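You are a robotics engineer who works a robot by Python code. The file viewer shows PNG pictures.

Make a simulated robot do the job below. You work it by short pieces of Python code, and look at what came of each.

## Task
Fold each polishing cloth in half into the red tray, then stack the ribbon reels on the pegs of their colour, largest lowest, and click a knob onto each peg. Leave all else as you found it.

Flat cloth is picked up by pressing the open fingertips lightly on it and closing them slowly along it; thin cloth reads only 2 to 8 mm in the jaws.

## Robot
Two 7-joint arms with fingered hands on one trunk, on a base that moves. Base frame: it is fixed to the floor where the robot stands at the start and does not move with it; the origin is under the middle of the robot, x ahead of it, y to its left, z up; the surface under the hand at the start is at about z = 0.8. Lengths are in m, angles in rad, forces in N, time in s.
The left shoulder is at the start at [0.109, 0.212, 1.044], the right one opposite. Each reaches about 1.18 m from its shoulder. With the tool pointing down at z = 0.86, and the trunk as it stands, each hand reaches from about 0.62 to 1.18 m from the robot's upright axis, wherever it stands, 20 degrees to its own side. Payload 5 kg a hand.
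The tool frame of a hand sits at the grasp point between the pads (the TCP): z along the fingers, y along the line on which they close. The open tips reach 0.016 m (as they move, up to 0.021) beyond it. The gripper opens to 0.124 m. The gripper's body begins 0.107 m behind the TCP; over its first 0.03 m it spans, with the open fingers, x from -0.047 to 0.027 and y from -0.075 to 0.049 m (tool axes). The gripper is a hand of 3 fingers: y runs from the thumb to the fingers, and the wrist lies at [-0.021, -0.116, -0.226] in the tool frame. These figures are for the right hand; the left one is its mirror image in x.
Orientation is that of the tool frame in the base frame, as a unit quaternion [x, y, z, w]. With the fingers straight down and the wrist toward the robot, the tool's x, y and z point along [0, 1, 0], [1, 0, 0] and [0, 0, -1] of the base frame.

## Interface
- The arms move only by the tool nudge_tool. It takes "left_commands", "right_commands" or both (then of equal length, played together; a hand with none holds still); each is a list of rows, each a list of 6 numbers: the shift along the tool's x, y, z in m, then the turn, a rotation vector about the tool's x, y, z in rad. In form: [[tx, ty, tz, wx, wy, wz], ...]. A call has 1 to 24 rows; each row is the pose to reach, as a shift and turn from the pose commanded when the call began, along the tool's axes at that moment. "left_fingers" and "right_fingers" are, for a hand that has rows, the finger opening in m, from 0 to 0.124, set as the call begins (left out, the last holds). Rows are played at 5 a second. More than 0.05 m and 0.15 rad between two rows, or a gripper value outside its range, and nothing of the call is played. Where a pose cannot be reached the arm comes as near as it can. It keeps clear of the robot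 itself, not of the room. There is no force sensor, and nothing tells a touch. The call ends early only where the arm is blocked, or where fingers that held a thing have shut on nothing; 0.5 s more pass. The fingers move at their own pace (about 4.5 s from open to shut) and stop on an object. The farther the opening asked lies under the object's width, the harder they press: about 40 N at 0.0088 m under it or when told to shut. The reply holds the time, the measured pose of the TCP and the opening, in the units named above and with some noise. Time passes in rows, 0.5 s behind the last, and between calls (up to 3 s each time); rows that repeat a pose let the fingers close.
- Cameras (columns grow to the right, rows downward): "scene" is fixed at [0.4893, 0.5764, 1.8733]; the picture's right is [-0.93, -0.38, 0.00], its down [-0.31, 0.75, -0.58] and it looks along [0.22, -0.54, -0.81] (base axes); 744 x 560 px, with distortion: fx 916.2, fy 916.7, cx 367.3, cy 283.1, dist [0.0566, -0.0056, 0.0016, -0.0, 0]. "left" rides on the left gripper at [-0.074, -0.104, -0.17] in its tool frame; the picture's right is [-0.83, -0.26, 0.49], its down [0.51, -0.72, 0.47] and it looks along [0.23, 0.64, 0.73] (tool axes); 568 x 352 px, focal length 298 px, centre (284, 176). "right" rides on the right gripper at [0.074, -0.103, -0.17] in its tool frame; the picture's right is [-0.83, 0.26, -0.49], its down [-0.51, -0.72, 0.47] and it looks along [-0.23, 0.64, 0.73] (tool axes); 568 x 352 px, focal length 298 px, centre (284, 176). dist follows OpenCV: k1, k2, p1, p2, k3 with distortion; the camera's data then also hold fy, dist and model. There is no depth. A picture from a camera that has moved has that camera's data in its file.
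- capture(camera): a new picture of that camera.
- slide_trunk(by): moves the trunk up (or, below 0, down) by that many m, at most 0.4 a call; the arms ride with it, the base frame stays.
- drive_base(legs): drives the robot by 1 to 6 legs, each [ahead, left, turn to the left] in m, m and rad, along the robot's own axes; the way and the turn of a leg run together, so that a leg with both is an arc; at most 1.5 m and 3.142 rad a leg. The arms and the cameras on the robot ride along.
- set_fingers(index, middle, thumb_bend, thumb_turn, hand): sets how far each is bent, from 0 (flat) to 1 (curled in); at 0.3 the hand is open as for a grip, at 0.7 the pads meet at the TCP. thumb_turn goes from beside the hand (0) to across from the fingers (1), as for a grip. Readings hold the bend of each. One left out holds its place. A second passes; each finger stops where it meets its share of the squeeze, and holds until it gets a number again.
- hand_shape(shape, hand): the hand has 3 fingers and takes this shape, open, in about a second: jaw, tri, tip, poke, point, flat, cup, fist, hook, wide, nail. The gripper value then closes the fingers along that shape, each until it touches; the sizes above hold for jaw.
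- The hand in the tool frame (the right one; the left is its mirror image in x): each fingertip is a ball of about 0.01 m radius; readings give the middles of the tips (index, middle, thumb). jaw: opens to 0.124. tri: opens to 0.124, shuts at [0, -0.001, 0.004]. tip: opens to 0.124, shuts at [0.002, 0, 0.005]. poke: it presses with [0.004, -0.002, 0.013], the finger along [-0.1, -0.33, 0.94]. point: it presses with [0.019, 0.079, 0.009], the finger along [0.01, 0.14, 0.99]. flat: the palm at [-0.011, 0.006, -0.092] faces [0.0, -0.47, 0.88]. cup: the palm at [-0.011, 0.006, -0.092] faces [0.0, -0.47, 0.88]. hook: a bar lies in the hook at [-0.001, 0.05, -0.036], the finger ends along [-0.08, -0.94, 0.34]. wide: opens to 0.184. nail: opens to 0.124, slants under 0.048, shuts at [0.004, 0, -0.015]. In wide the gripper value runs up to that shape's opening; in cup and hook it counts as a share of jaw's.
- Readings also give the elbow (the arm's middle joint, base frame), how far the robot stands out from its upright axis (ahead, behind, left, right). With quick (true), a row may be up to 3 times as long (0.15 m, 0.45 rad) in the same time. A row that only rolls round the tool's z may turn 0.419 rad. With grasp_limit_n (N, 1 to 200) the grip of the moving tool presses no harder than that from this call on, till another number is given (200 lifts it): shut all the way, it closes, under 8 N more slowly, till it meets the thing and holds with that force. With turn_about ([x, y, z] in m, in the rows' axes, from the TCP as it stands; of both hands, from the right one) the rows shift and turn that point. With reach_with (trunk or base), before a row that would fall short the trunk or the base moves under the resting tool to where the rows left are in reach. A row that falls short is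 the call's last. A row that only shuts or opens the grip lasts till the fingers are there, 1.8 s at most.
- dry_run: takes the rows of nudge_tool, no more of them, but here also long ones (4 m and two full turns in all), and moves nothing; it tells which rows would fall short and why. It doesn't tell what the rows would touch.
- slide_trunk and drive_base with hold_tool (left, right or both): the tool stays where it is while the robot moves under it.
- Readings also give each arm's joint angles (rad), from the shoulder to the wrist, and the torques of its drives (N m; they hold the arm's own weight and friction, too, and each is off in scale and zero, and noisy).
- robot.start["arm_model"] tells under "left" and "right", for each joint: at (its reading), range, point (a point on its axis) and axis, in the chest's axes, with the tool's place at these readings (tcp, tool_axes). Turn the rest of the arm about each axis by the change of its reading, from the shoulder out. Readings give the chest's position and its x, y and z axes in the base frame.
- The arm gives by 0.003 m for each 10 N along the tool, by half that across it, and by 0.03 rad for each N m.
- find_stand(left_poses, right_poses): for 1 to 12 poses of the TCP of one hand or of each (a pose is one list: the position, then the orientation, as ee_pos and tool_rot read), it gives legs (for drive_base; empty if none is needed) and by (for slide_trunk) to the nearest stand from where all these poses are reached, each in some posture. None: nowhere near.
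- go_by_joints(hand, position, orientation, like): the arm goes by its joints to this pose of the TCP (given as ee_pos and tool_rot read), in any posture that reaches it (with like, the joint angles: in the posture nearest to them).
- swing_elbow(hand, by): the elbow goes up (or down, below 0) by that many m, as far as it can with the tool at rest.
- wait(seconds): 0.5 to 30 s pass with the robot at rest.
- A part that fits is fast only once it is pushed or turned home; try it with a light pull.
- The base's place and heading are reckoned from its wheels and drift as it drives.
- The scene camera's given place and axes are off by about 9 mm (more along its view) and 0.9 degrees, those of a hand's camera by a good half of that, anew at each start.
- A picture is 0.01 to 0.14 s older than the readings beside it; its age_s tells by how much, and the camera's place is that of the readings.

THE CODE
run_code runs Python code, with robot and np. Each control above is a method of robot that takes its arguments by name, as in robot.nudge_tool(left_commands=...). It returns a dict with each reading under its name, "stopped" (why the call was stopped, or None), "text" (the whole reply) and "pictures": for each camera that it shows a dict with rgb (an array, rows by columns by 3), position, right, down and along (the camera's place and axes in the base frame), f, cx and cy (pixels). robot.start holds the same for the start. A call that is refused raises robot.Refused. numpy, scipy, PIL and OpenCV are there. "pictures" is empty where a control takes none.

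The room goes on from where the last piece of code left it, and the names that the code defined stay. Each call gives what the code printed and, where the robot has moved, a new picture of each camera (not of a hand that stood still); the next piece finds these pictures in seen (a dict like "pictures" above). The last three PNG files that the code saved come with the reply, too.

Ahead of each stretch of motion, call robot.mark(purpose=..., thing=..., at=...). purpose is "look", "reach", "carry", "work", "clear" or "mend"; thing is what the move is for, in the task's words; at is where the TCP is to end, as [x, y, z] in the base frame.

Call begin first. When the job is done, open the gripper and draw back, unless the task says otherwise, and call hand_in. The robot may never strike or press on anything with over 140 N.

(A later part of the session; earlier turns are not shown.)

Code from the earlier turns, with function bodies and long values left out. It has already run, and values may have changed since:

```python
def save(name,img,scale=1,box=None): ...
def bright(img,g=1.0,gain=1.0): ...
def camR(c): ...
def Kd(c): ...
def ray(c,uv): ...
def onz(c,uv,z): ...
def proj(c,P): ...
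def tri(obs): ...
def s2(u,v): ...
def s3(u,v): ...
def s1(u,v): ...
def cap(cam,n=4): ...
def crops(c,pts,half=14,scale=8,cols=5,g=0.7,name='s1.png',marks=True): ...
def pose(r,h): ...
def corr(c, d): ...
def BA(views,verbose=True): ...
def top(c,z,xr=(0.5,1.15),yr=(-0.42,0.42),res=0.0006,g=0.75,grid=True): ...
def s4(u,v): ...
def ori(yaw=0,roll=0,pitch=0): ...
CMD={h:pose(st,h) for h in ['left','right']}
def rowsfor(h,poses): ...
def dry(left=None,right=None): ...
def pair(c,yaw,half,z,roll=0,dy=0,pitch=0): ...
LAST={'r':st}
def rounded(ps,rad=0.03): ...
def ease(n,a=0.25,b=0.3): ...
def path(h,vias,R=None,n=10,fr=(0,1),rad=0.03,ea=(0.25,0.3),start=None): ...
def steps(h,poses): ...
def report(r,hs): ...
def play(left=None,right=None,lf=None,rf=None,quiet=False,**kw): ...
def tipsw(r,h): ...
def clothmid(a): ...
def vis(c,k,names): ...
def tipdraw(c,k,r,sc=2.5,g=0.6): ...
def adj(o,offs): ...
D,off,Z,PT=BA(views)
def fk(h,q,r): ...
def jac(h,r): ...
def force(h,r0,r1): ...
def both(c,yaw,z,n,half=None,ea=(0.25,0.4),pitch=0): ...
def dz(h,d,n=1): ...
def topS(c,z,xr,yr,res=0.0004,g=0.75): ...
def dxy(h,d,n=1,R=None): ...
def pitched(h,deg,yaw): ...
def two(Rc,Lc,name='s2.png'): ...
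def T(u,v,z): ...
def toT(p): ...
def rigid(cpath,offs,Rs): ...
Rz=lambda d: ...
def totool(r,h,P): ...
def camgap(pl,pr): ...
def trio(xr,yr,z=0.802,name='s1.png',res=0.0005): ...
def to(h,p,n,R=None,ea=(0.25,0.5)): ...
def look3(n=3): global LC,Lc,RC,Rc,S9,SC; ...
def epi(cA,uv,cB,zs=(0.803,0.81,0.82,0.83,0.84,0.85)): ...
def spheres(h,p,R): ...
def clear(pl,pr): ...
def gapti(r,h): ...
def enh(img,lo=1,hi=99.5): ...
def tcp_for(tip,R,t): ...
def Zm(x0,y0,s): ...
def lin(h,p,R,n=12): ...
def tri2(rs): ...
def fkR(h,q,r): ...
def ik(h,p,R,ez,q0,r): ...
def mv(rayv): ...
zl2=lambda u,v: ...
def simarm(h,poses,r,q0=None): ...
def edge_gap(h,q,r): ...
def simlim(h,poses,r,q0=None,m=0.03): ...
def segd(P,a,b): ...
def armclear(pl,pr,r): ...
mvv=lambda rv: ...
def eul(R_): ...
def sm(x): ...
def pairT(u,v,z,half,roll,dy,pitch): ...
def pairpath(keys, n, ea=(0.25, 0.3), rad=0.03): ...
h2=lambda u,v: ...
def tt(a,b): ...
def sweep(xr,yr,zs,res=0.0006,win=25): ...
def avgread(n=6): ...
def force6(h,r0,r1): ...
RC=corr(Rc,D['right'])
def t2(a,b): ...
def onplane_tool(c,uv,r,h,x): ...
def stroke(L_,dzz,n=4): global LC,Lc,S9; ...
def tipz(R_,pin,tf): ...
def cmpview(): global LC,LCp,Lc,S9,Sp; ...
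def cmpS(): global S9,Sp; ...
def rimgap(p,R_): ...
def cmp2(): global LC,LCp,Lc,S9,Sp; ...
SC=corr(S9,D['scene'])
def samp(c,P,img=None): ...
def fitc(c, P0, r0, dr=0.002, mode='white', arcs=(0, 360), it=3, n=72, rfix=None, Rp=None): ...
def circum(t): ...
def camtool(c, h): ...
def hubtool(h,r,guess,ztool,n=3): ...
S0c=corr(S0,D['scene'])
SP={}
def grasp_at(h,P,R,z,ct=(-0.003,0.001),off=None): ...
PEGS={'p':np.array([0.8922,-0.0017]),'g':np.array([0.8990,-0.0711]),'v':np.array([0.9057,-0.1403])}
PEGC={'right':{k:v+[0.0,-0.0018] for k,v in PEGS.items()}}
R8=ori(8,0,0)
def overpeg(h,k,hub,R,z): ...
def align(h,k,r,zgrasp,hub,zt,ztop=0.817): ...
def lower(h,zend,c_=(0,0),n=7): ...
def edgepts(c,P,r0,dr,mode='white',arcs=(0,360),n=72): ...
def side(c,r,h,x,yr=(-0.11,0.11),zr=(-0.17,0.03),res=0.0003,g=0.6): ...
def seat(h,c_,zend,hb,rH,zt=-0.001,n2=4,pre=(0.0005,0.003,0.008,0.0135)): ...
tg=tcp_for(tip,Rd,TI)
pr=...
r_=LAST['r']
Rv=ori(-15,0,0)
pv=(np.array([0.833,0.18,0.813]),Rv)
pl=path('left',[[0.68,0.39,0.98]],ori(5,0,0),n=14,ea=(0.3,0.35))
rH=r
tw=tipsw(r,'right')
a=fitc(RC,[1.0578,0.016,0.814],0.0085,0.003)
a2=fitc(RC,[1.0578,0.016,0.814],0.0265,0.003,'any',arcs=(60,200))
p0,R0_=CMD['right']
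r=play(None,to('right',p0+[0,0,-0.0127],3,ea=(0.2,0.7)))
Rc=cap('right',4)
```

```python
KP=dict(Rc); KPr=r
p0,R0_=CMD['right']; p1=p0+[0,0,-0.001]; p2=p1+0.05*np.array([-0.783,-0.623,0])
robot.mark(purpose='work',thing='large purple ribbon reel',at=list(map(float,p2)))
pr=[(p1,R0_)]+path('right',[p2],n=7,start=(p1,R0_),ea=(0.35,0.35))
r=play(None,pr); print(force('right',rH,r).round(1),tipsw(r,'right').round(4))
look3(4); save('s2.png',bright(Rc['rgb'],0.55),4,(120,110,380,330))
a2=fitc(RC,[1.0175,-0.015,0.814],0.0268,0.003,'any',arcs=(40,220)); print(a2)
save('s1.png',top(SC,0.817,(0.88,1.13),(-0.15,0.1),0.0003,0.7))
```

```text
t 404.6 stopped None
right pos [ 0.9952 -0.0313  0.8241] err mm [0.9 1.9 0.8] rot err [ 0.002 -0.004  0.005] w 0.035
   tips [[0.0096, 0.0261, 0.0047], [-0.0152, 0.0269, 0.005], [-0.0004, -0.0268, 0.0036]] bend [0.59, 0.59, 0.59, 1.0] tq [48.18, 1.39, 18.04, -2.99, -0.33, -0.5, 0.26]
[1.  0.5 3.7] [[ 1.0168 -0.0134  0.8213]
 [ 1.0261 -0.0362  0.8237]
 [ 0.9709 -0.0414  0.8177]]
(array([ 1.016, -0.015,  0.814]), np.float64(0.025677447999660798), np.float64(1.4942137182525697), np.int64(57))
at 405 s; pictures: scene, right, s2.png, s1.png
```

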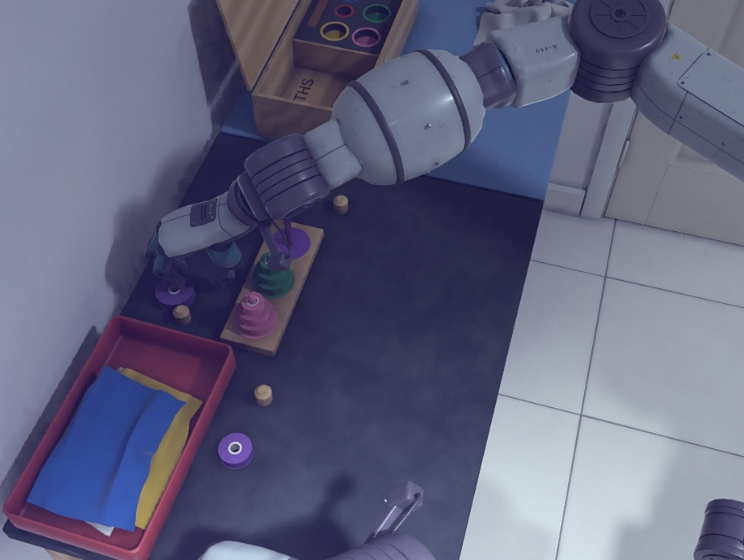

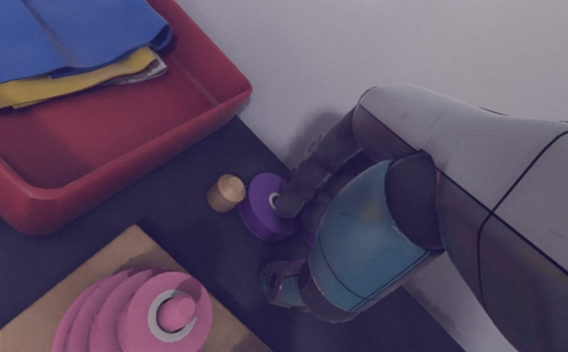

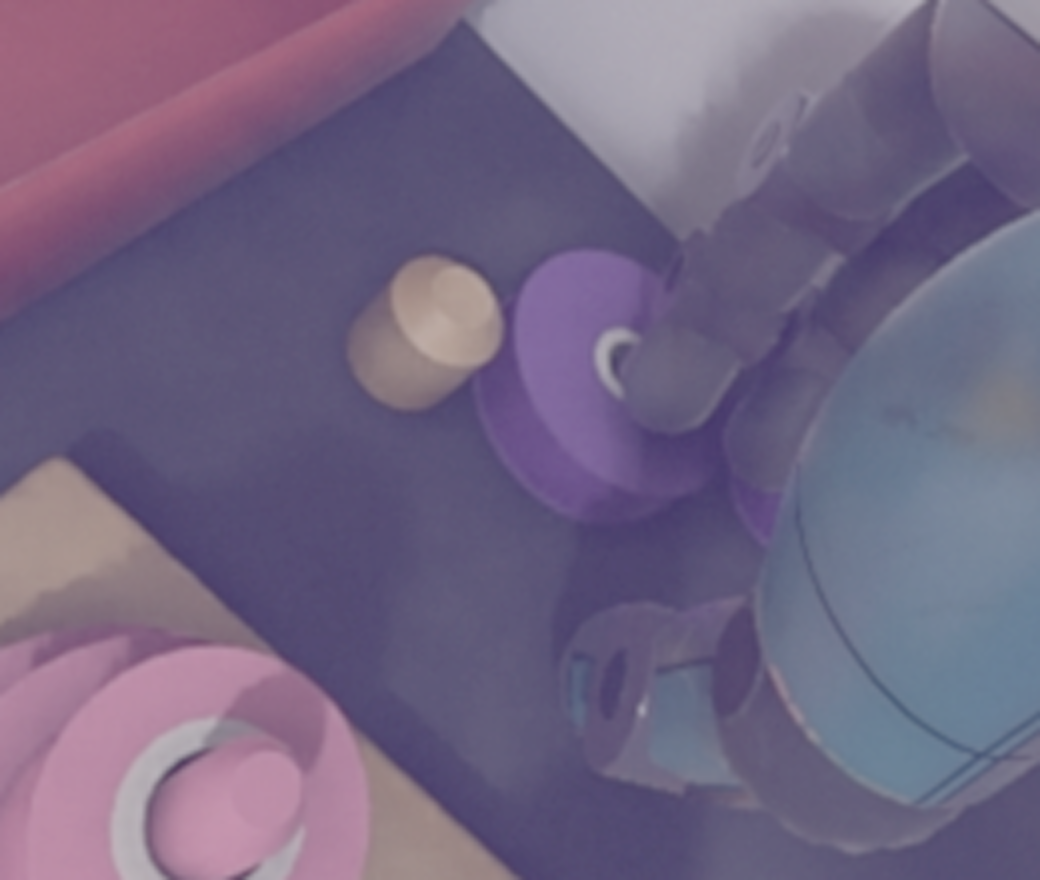

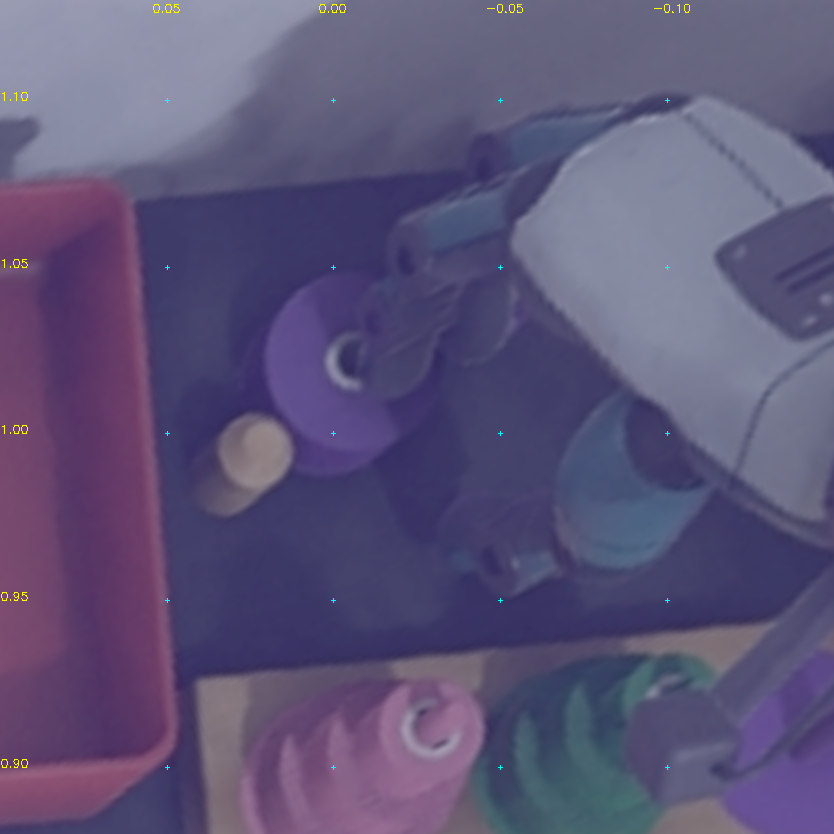

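```python
a=fitc(SC,[1.0215,-0.0065,0.817],0.0085,0.002,arcs=(20,200),rfix=0.0085); a1=fitc(SC,[1.0215,-0.0065,0.817],0.0268,0.002,'any',arcs=(10,190),rfix=0.0268)
b=fitc(RC,[1.0225,-0.008,0.814],0.0085,0.002,arcs=(40,170),rfix=0.0086); b1=fitc(RC,[1.0225,-0.008,0.814],0.027,0.002,'any',arcs=(30,220),rfix=0.027)
print(a,a1,b,b1,sep='\n')
Rv=ori(24,0,0); Pv=b1[0]-[0.0013,0.0015,0]; tg=np.r_[Pv[:2],0.813]-Rv@np.array([-0.003,0.0005,0]); p0=CMD['right'][0]
pr=path('right',[p0+[0,0,0.013],[tg[0],tg[1],0.837],tg],Rv,n=9,fr=(0.05,0.6),rad=0.009,ea=(0.3,0.4))
print(steps('right',pr),dry(None,pr))
for q in pr: print(q[0].round(4),[(round(float(np.linalg.norm((q[0]+q[1]@np.array(t)-Pv)[:2])),4),round(float((q[0]+q[1]@np.array(t))[2]),4)) for t in [(0.008,0.038,0.005),(-0.0155,0.038,0.005),(0,-0.039,0.004)]])
```

```text
(array([ 1.0219, -0.0063,  0.817 ]), 0.0085, np.float64(0.09364554339284618), np.int64(70))
(array([ 1.0218, -0.0062,  0.817 ]), 0.0268, np.float64(0.11324002918861736), np.int64(68))
(array([ 1.0224, -0.007 ,  0.814 ]), 0.0086, np.float64(0.09886538094904494), np.int64(72))
(array([ 1.0224, -0.0071,  0.814 ]), 0.027, np.float64(0.09330546518092862), np.int64(72))
(np.float64(0.01115978321108666), 0.04871954883880732) every row is in reach
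right fingertips at the last pose, as now bent (base frame): [[1.041, 0.014, 0.808], [1.052, -0.008, 0.808], [0.995, -0.016, 0.809]]
[ 0.9943 -0.0332  0.826 ] [(0.0078, 0.8241), (0.0299, 0.8266), (0.0734, 0.8179)]
[ 0.995  -0.0325  0.8323] [(0.0076, 0.83), (0.0293, 0.832), (0.0727, 0.8249)]
[ 1.0009 -0.0261  0.8365] [(0.013, 0.8332), (0.0276, 0.8347), (0.0646, 0.8302)]
[ 1.0085 -0.0179  0.8367] [(0.0233, 0.8325), (0.0299, 0.8332), (0.0543, 0.8317)]
[ 1.016  -0.0097  0.8363] [(0.0341, 0.8313), (0.0359, 0.8313), (0.0441, 0.8323)]
[ 1.0194 -0.006   0.8279] [(0.0391, 0.8229), (0.0395, 0.8229), (0.0396, 0.8239)]
[ 1.0194 -0.006   0.82  ] [(0.0391, 0.815), (0.0395, 0.815), (0.0396, 0.816)]
[ 1.0194 -0.006   0.815 ] [(0.0391, 0.81), (0.0395, 0.81), (0.0396, 0.811)]
[ 1.0194 -0.006   0.813 ] [(0.0391, 0.808), (0.0395, 0.808), (0.0396, 0.809)]
at 405 s; pictures: scene
```

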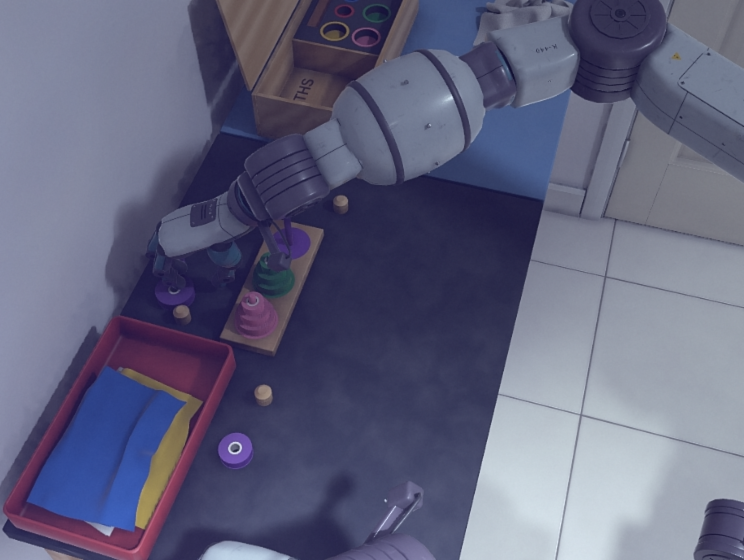

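```python
robot.mark(purpose='reach',thing='large purple ribbon reel',at=list(map(float,tg)))
r=play(None,pr,rf=0.059); print(force('right',rH,r).round(1))
hb=hubtool('right',r,(-0.003,0),-0.001,3); print(hb[:4])
if np.linalg.norm(hb[0][:2]-[-0.003,0.0005])<0.003:
    r=play(None,[CMD['right']],rf=0.04,grasp_limit_n=8); zg=r['right_ee_pos'][2]
    print(circum(r['right_fingertips'])); hb=hubtool('right',r,(-0.004,0),-0.001,4); print(hb[:4])
save('s2.png',bright(hb[4]['rgb'],0.6),4,(120,110,380,330))
```

```text
t 406.8 stopped None
right pos [ 1.0208 -0.0047  0.8124] err mm [ 1.4  1.3 -0.6] rot err [-0.001 -0.004  0.001] w 0.0561
   tips [[0.0084, 0.0381, 0.0052], [-0.0155, 0.0383, 0.005], [0.0002, -0.0404, 0.004]] bend [0.51, 0.51, 0.53, 1.0] tq [54.14, 2.44, 17.62, -1.55, -0.21, -1.51, 0.38]
[ 1.8  0.3 -1.4]
(array([-0.0042,  0.0007, -0.001 ]), np.float64(0.008605610388232708), np.float64(0.004948400717114283), np.int64(72))
t 408.1 stopped None
right pos [ 1.0208 -0.0048  0.8127] err mm [ 1.4  1.2 -0.3] rot err [-0.001 -0.004  0.001] w 0.0469
   tips [[0.0089, 0.033, 0.0051], [-0.0162, 0.0342, 0.0048], [-0.0003, -0.0344, 0.0026]] bend [0.55, 0.55, 0.54, 1.0] tq [53.57, 1.97, 17.5, -1.6, -0.2, -1.41, 0.36]
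(array([-0.0052,  0.0006]), np.float64(0.03534568895226889))
(array([-0.004 ,  0.0009, -0.001 ]), np.float64(0.00856551259029033), np.float64(0.006509780466870847), np.int64(72))
at 408 s; pictures: scene, right, s2.png
```

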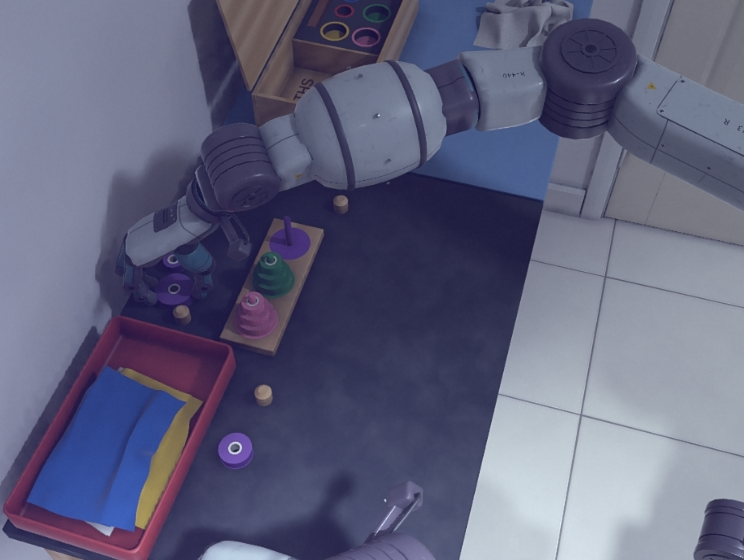

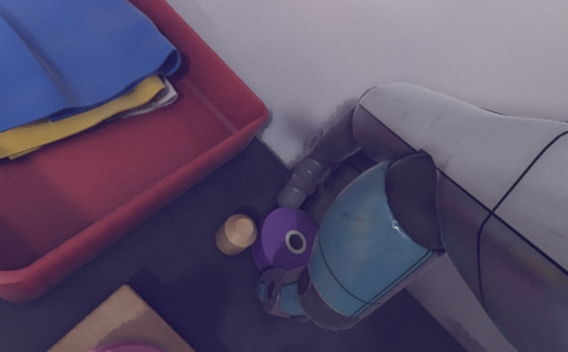

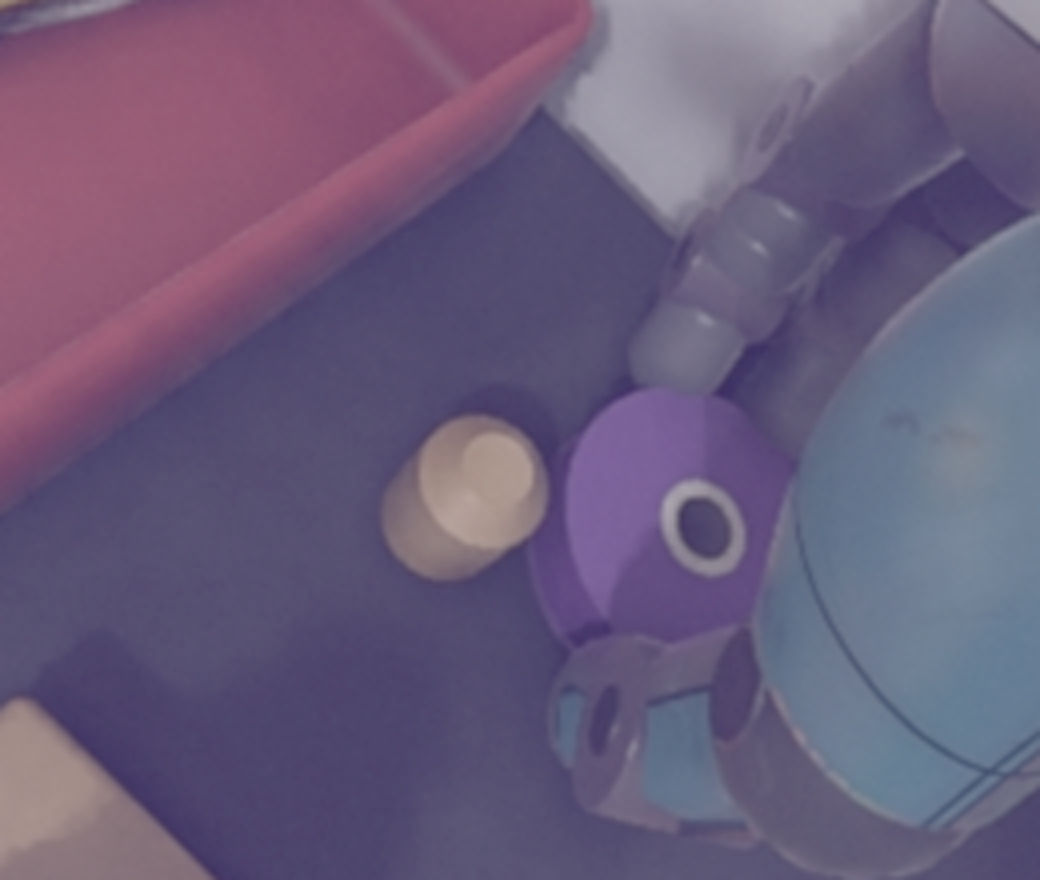

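```python
KP2=dict(hb[4]); KP2r=r
S_=corr(cap('scene',6),D['scene']); print(fitc(S_,[0.9057,-0.1403,0.8176],0.03,0.003,'any',arcs=(130,290)), fitc(S0c,[0.9057,-0.1403,0.8176],0.03,0.003,'any',arcs=(-40,290)), fitc(S0c,[0.899,-0.0711,0.8176],0.03,0.003,'any',arcs=(-40,290)))
PEGS['v']=np.array([0.9057,-0.1404]); PEGC['right']['v']=PEGS['v']+[-0.0002,-0.002]
hub=hb[0][:2]; tg=overpeg('right','v',hub,R8,0.896); p0=CMD['right'][0]
pr=path('right',[[p0[0],p0[1],0.91],[tg[0]+0.016,tg[1]+0.017,0.908],tg],R8,n=14,fr=(0.25,0.85),rad=0.04,ea=(0.3,0.4))
print(steps('right',pr)); print(np.array([q[0] for q in pr]).round(3))
robot.mark(purpose='carry',thing='large purple ribbon reel',at=[float(tg[0]),float(tg[1]),0.831])
r=play(None,pr); rH=r
S_,hb=align('right','v',r,zg,hub,-0.001)
C=corr(hb[4],D['right'])
a=fitc(C,[0.9072,-0.1412,0.8145],0.03,0.004,'any',arcs=(30,200)); print('purple disc',a, pose(r,'right')[0]+pose(r,'right')[1]@hb[0])
save('s2.png',bright(hb[4]['rgb'],0.7),5,(150,150,400,350))
```

```text
(array([ 0.9058, -0.1404,  0.8176]), np.float64(0.029701288129751324), np.float64(0.07465395087031049), np.int64(72)) (array([ 0.9058, -0.1402,  0.8176]), np.float64(0.02964613683710769), np.float64(0.14331054307501617), np.int64(72)) (array([ 0.8989, -0.071 ,  0.8176]), np.float64(0.02960832589592163), np.float64(0.14196983115653294), np.int64(72))
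(np.float64(0.02769827782790189), 0.049700143327091065)
[[ 1.019 -0.006  0.818]
 [ 1.019 -0.006  0.829]
 [ 1.019 -0.006  0.846]
 [ 1.019 -0.006  0.869]
 [ 1.015 -0.011  0.896]
 [ 1.    -0.029  0.909]
 [ 0.982 -0.05   0.909]
 [ 0.964 -0.071  0.909]
 [ 0.946 -0.091  0.909]
 [ 0.932 -0.108  0.907]
 [ 0.92  -0.121  0.905]
 [ 0.911 -0.131  0.901]
 [ 0.906 -0.136  0.898]
 [ 0.904 -0.139  0.896]]
t 411.3 stopped None
right pos [ 0.9059 -0.138   0.8956] err mm [ 1.8  0.6 -0.4] rot err [-0.001 -0.002  0.008] w 0.0469
   tips [[0.0087, 0.0319, 0.005], [-0.0167, 0.0327, 0.0046], [0.0003, -0.0337, 0.0037]] bend [0.56, 0.55, 0.55, 1.0] tq [44.32, -3.19, 20.96, -4.22, -0.58, -1.04, 0.33]
scene hub-peg mm [ 0.5 -0.3] r 0.0084 e 0.14 72
hub in tool [-0.0044  0.0006 -0.001 ] 0.0086 0.01 72
told hub - scene peg mm [ 1.4 -1.9]
purple disc (array([ 0.9067, -0.1412,  0.8145]), np.float64(0.029884972663737006), np.float64(0.010743626867464745), np.int64(72)) [ 0.9071 -0.1423  0.8966]
at 411 s; pictures: scene, right, s2.png
```

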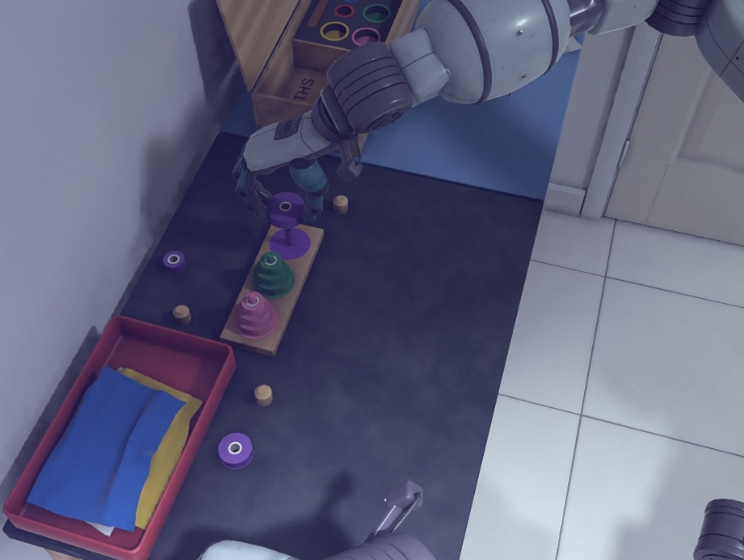

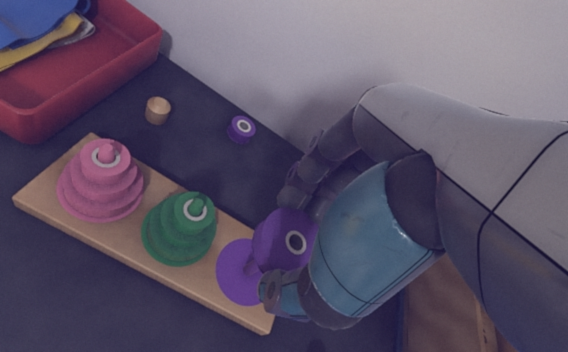

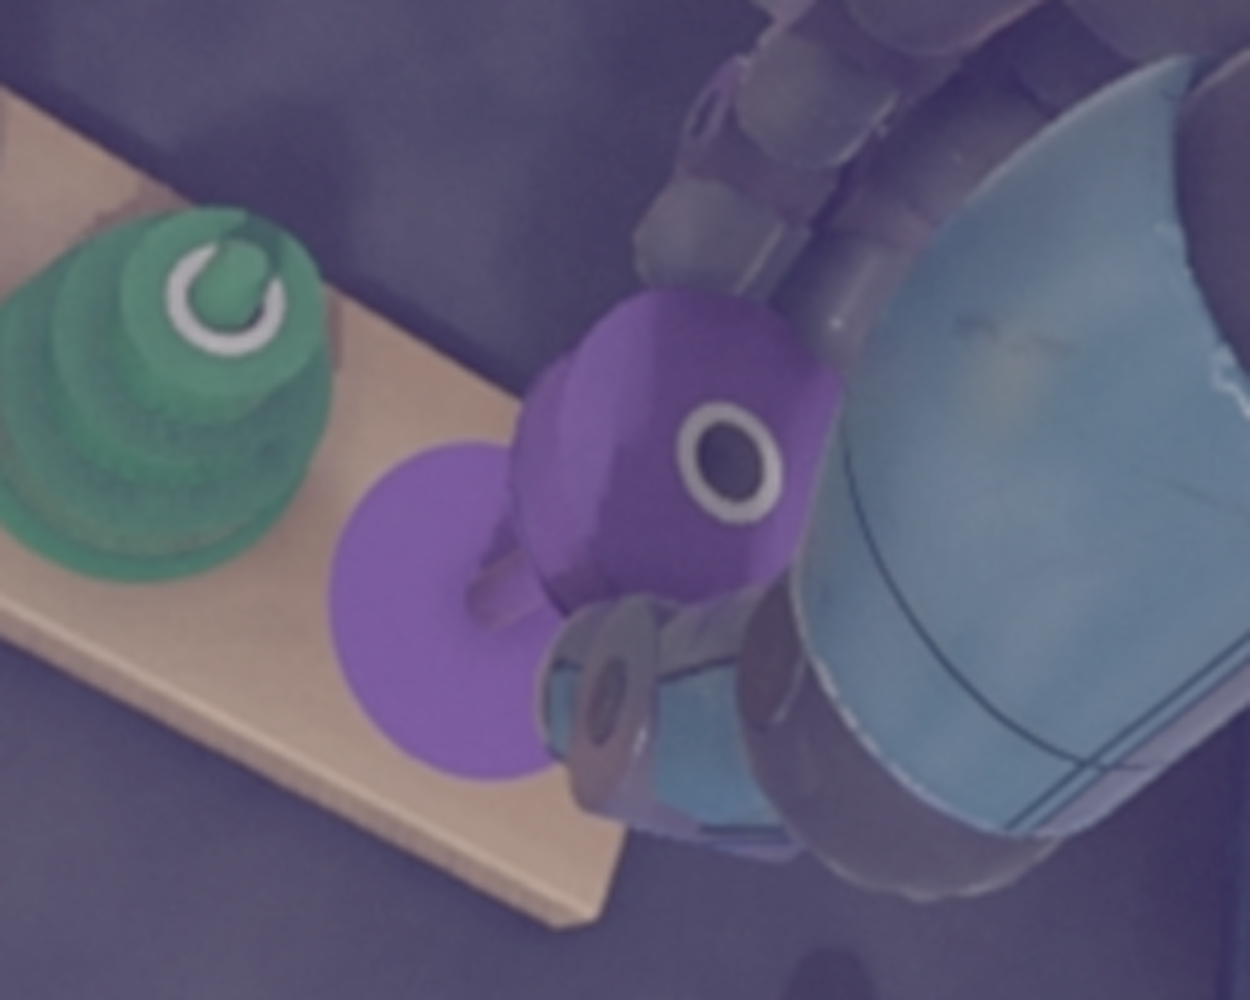

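```python
pr=lower('right',0.831,(-0.0001,0.0002),9)
r=play(None,pr)
h1=hubtool('right',r,hub,-0.001); print(h1[:4], force('right',rH,r).round(1))
save('s2.png',bright(h1[4]['rgb'],0.7),5,(150,150,400,350))
S_=corr(cap('scene',6),D['scene']); print(fitc(S_,SP['vM'],0.0085,0.003))
save('s1.png',np.hstack([top(S_,0.846,(0.78,0.93),(0.05,0.28),0.0003,0.7),top(S_,0.8005,(0.78,0.93),(0.05,0.28),0.0003,0.7)]))
p0=CMD['right'][0]
for yaw in [-65,-75]:
    Rv=ori(yaw,0,0); tg=grasp_at('right',SP['vM'],Rv,0.84,ct=(-0.003,0.0005),off=np.array([0.001,-0.002,0]))
    pr=[CMD['right']]+path('right',[[p0[0],p0[1],0.91],[tg[0]+0.006,tg[1]-0.025,0.906],tg+[0,0,0.02],tg],Rv,n=20,fr=(0.17,0.87),rad=0.028,ea=(0.25,0.3))
    print(yaw,steps('right',pr),dry(None,pr)); qs=simlim('right',pr,r); print(qs[-1].round(2),fk('right',qs[-1],r)[1][3].round(2),edge_gap('right',qs[-1],r))
    print(clear([CMD['left']]*len(pr),pr),armclear([CMD['left']],pr,r))
    B=fk('right',qs[-1],r)[1]; print([round(float(segd(c,B[3],B[5])-rad-0.085),3) for c,rad in spheres('left',*CMD['left'])])
```

```text
t 413.4 stopped None
right pos [ 0.9058 -0.1375  0.8304] err mm [ 1.8  0.9 -0.6] rot err [-0.003 -0.     0.008] w 0.0472
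   tips [[0.0086, 0.0322, 0.0049], [-0.0167, 0.0327, 0.0046], [0.0009, -0.0342, 0.0034]] bend [0.55, 0.55, 0.54, 1.0] tq [45.2, -0.74, 20.9, -2.24, -0.71, -1.09, 0.37]
(array([-0.0043,  0.0006, -0.001 ]), np.float64(0.008558585266122656), np.float64(0.0019063244780168076), np.int64(57)) [ 2.2  1.3 -1.8]
(array([0.833 , 0.1784, 0.817 ]), np.float64(0.00847929065784699), np.float64(0.13423302631998968), np.int64(72))
-65 (np.float64(0.029134352635167192), 0.12238066323711692) every row is in reach
right fingertips at the last pose, as now bent (base frame): [[0.859, 0.153, 0.835], [0.837, 0.143, 0.835], [0.823, 0.21, 0.837]]
[ 2.44 -0.12 -1.84  1.11 -1.74  1.85 -0.85] [ 0.57 -0.12  1.13] 0.278
(np.float64(0.0515), 18, 5, 2) (np.float64(0.136), np.float64(0.124), array([ 0.57, -0.12,  1.13]))
[0.099, 0.124, 0.136, 0.093, 0.055, 0.025, 0.068, 0.027, 0.059, 0.077]
-75 (np.float64(0.029100361913298897), 0.1391451376531601) every row is in reach
right fingertips at the last pose, as now bent (base frame): [[0.855, 0.149, 0.835], [0.83, 0.143, 0.835], [0.829, 0.212, 0.837]]
[ 2.42 -0.17 -1.83  1.01 -1.69  1.92 -0.74] [ 0.57 -0.1   1.12] 0.276
(np.float64(0.054), 18, 5, 2) (np.float64(0.145), np.float64(0.124), array([ 0.57, -0.1 ,  1.12]))
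[0.105, 0.132, 0.145, 0.102, 0.061, 0.028, 0.077, 0.029, 0.062, 0.084]
at 413 s; pictures: scene, right, s2.png, s1.png
```

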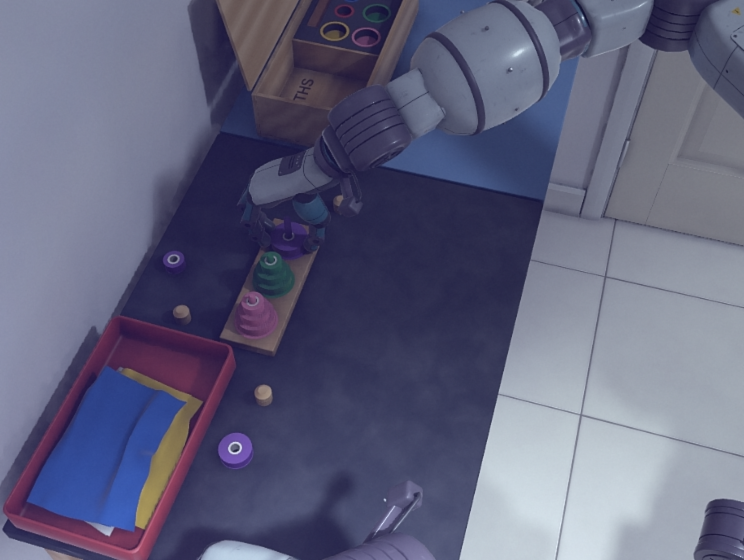

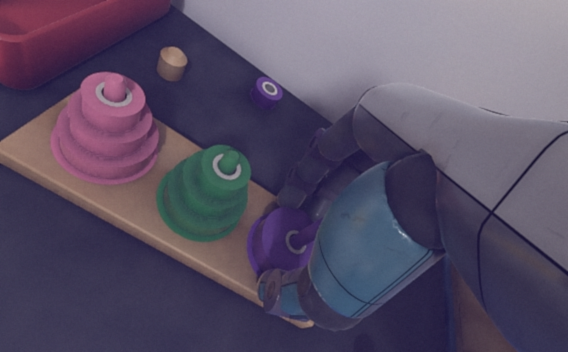

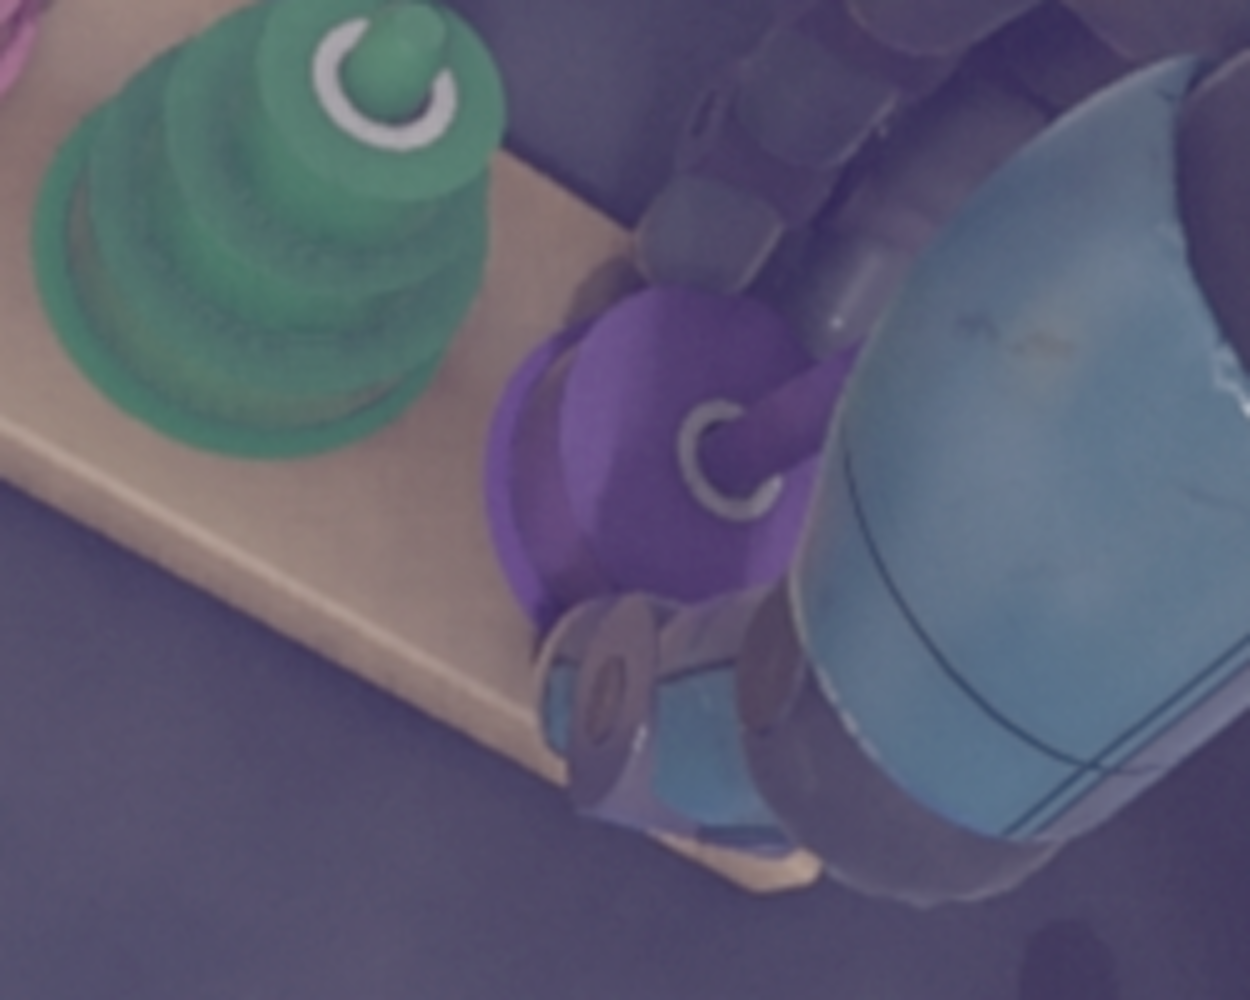

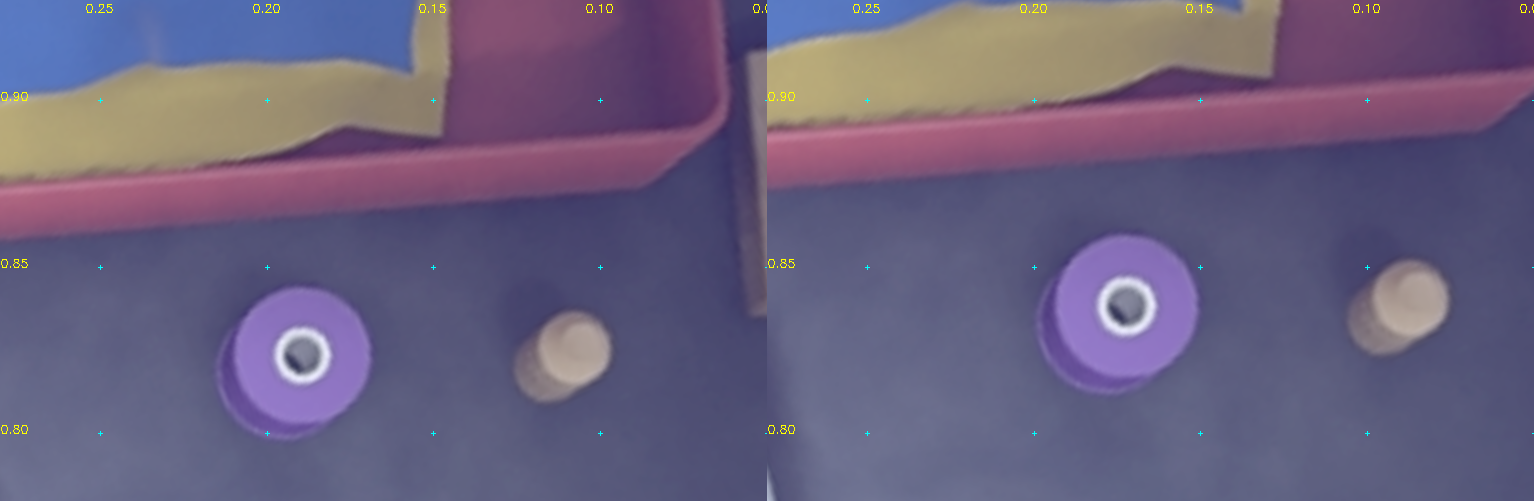

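```python
Rv=ori(-68,0,0); tg=grasp_at('right',SP['vM'],Rv,0.84,ct=(-0.003,0.0005),off=np.array([0.001,-0.002,0]))
pr=[CMD['right']]+path('right',[[p0[0],p0[1],0.912],[tg[0]+0.002,tg[1]-0.025,0.908],tg+[0,0,0.025],tg],Rv,n=19,fr=(0.17,0.85),rad=0.028,ea=(0.25,0.3))
pl=path('left',[[0.60,0.42,0.98]],n=12); pl=pl+[pl[-1]]*8
print(steps('right',pr),clear(pl,pr)); d=dry(pl,pr); print(d); print(np.array([q[0] for q in pr]).round(3))
if d.startswith('every row') and steps('right',pr)[1]<0.15:
    robot.mark(purpose='reach',thing='medium purple ribbon reel',at=[float(tg[0]),float(tg[1]),0.813])
    r=play(pl,pr,rf=0.057); rH=r
    look3(4); save('s2.png',bright(Rc['rgb'],0.7),2.5)
    p,R=pose(r,'right'); a=fitc(RC,SP['vM']+[0.002,0,-0.003],0.0085,0.003); print(a,R.T@(a[0]-p))
```

```text
(np.float64(0.031013043509215205), 0.138060377543887) (np.float64(0.1263), 19, 7, 2)
every row is in reach
left fingertips at the last pose, as now bent (base frame): [[0.672, 0.418, 0.975], [0.67, 0.443, 0.974], [0.527, 0.415, 0.977]]
right fingertips at the last pose, as now bent (base frame): [[0.858, 0.152, 0.835], [0.835, 0.143, 0.835], [0.825, 0.211, 0.837]]
[[ 0.904 -0.138  0.831]
 [ 0.904 -0.138  0.836]
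 [ 0.904 -0.138  0.848]
 [ 0.904 -0.138  0.865]
 [ 0.904 -0.138  0.889]
 [ 0.9   -0.122  0.91 ]
 [ 0.894 -0.092  0.911]
 [ 0.887 -0.062  0.911]
 [ 0.88  -0.031  0.911]
 [ 0.873 -0.001  0.91 ]
 [ 0.866  0.029  0.91 ]
 [ 0.86   0.059  0.909]
 [ 0.853  0.09   0.909]
 [ 0.846  0.12   0.908]
 [ 0.84   0.148  0.903]
 [ 0.838  0.166  0.886]
 [ 0.837  0.174  0.868]
 [ 0.837  0.178  0.854]
 [ 0.837  0.178  0.844]
 [ 0.837  0.178  0.84 ]]
t 417.7 stopped None
left pos [0.6004 0.4206 0.9791] err mm [ 0.4  0.6 -0.9] rot err [ 0.    -0.003  0.003] w 0.1237
   tips [[-0.009, 0.0712, 0.0038], [0.0161, 0.0724, 0.0054], [0.0008, -0.0737, 0.002]] bend [0.3, 0.3, 0.3, 0.97] tq [16.44, -6.26, 18.25, -2.58, -0.73, 0.91, -0.02]
right pos [0.8368 0.1786 0.8399] err mm [ 0.2  0.6 -0.1] rot err [0.004 0.001 0.003] w 0.0564
   tips [[0.0095, 0.0383, 0.0054], [-0.0155, 0.0374, 0.0052], [-0.0002, -0.0384, 0.0033]] bend [0.52, 0.51, 0.51, 1.0] tq [48.12, 6.44, 14.77, -3.89, -1.05, 0.68, 0.37]
(array([0.8356, 0.1787, 0.814 ]), np.float64(0.008697017222325177), np.float64(0.0036805260955966035), np.int64(72)) [-0.0011 -0.0004  0.0259]
at 418 s; pictures: scene, right, left, s2.png
```

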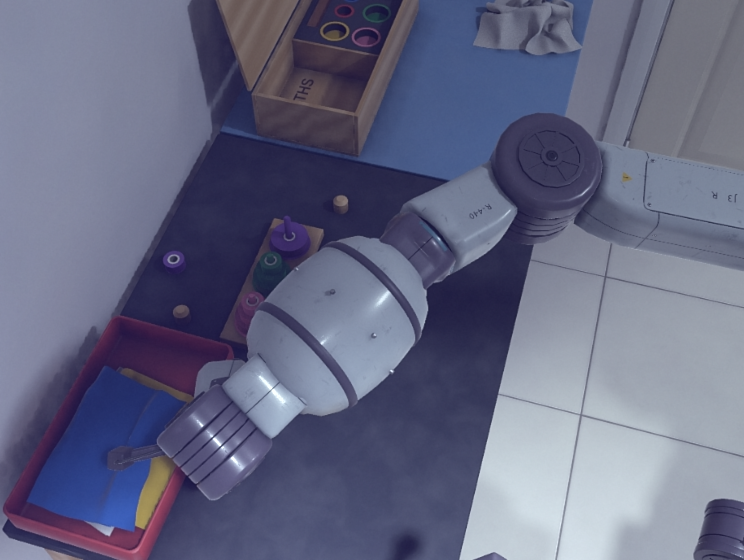

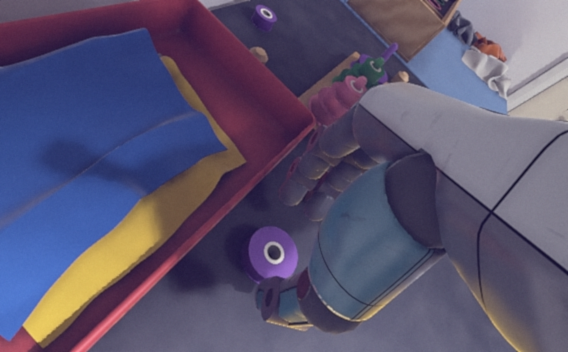

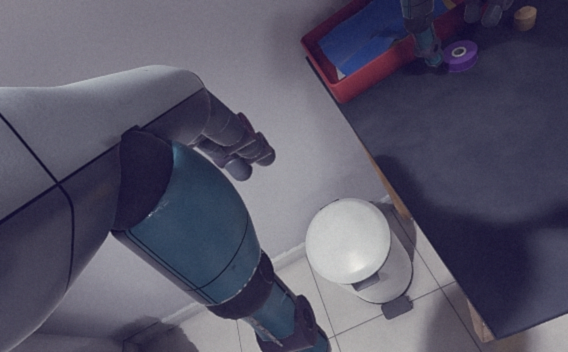

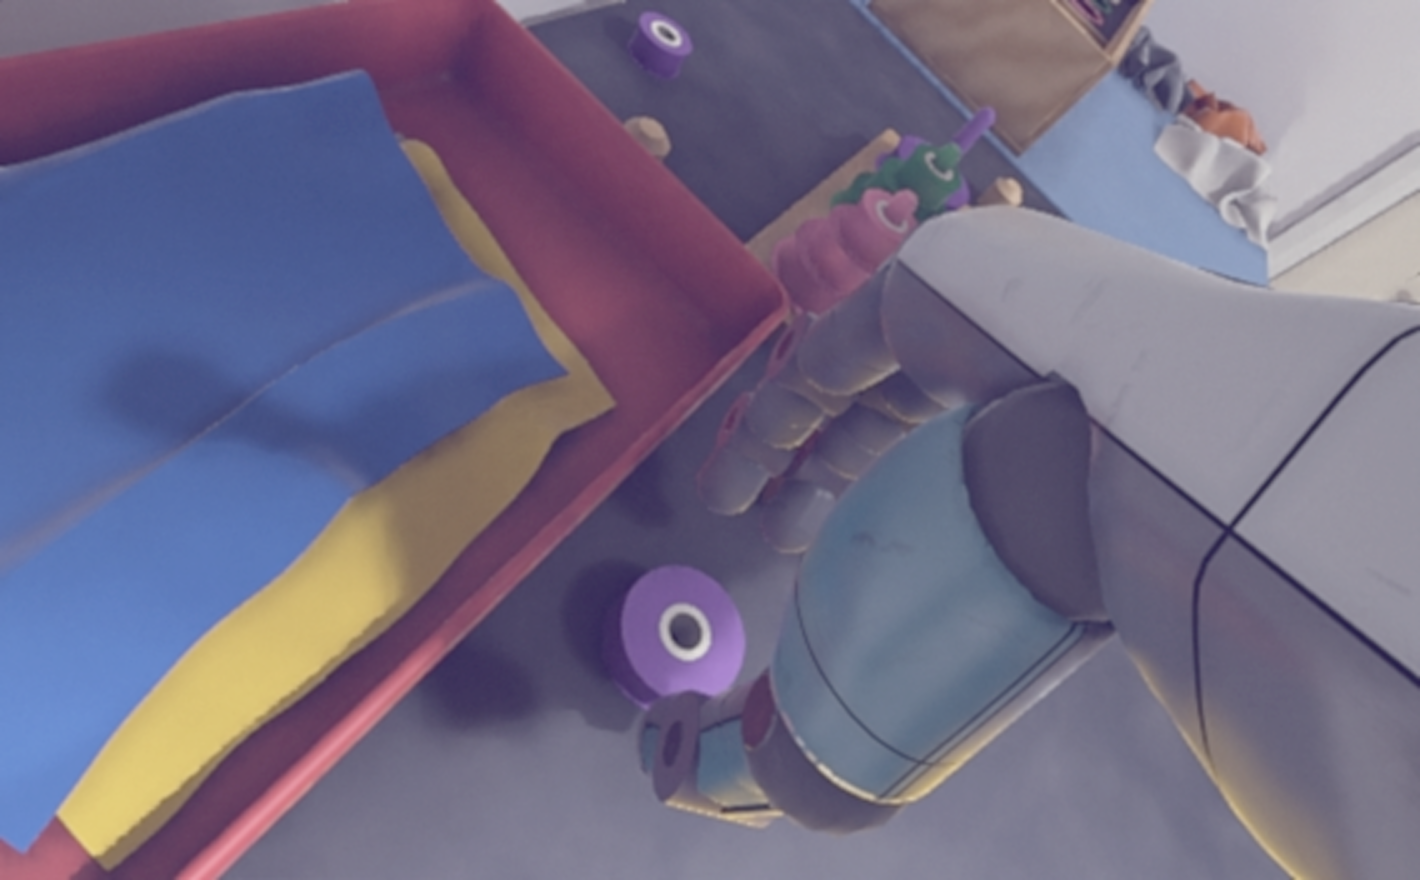

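```python
HV=dict(Rc); a0=a
p0,R0_=CMD['right']; tg=p0+R0_@np.array([0.0021,-0.0012,0]); tg[2]=0.814
pr=path('right',[[tg[0],tg[1],0.834],tg],n=5,rad=0.004,ea=(0.35,0.5))
r=play(None,pr,rf=0.046); print(force('right',rH,r).round(1))
hb=hubtool('right',r,(-0.003,0),-0.001,3); print(hb[:4]); p,R=pose(r,'right')
C0=corr(HV,D['right']); C1=corr(hb[4],D['right']); print(tri([(C0,proj(C0,a0[0])),(C1,proj(C1,p+R@hb[0]))]))
Lc=cap('left',4); LC=corr(Lc,D['left']); save('s1.png',bright(Lc['rgb'],0.6),7,(390,0,568,100))
if np.linalg.norm(hb[0][:2]-[-0.003,0.0005])<0.003:
    r=play(None,[CMD['right']],rf=0.028,grasp_limit_n=8); zg=r['right_ee_pos'][2]
    print(circum(r['right_fingertips'])); hb=hubtool('right',r,(-0.004,0),-0.001,4); print(hb[:4])
save('s2.png',bright(hb[4]['rgb'],0.7),5,(200,150,400,350))
```

```text
t 419.2 stopped None
right pos [0.8389 0.1808 0.8139] err mm [ 0.9  0.9 -0.1] rot err [0.004 0.001 0.003] w 0.0469
   tips [[0.0082, 0.0315, 0.005], [-0.0151, 0.0324, 0.0051], [-0.0003, -0.034, 0.0041]] bend [0.55, 0.55, 0.55, 1.0] tq [48.38, 4.24, 14.83, -3.07, -0.97, 0.65, 0.38]
[ 1.1 -1.5 -0.7]
(array([-0.0037,  0.0002, -0.001 ]), np.float64(0.008660152828225675), np.float64(0.012061069780679341), np.int64(72))
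(array([0.8358, 0.1796, 0.8155]), [np.float64(8.561179612835658e-05), np.float64(8.561179612820977e-05)])
t 420.6 stopped None
right pos [0.8389 0.1809 0.8138] err mm [ 0.9  1.  -0.2] rot err [0.004 0.001 0.003] w 0.0356
   tips [[0.0084, 0.026, 0.0057], [-0.016, 0.0289, 0.0057], [0.0009, -0.0276, 0.0025]] bend [0.6, 0.58, 0.59, 1.0] tq [47.53, 4.91, 14.95, -2.7, -0.95, 0.68, 0.36]
(array([-0.007 ,  0.0008]), np.float64(0.029493025830366053))
(array([-0.0038,  0.0012, -0.001 ]), np.float64(0.008667319881822134), np.float64(0.004332045522833887), np.int64(72))
at 421 s; pictures: scene, right, s1.png, s2.png
```

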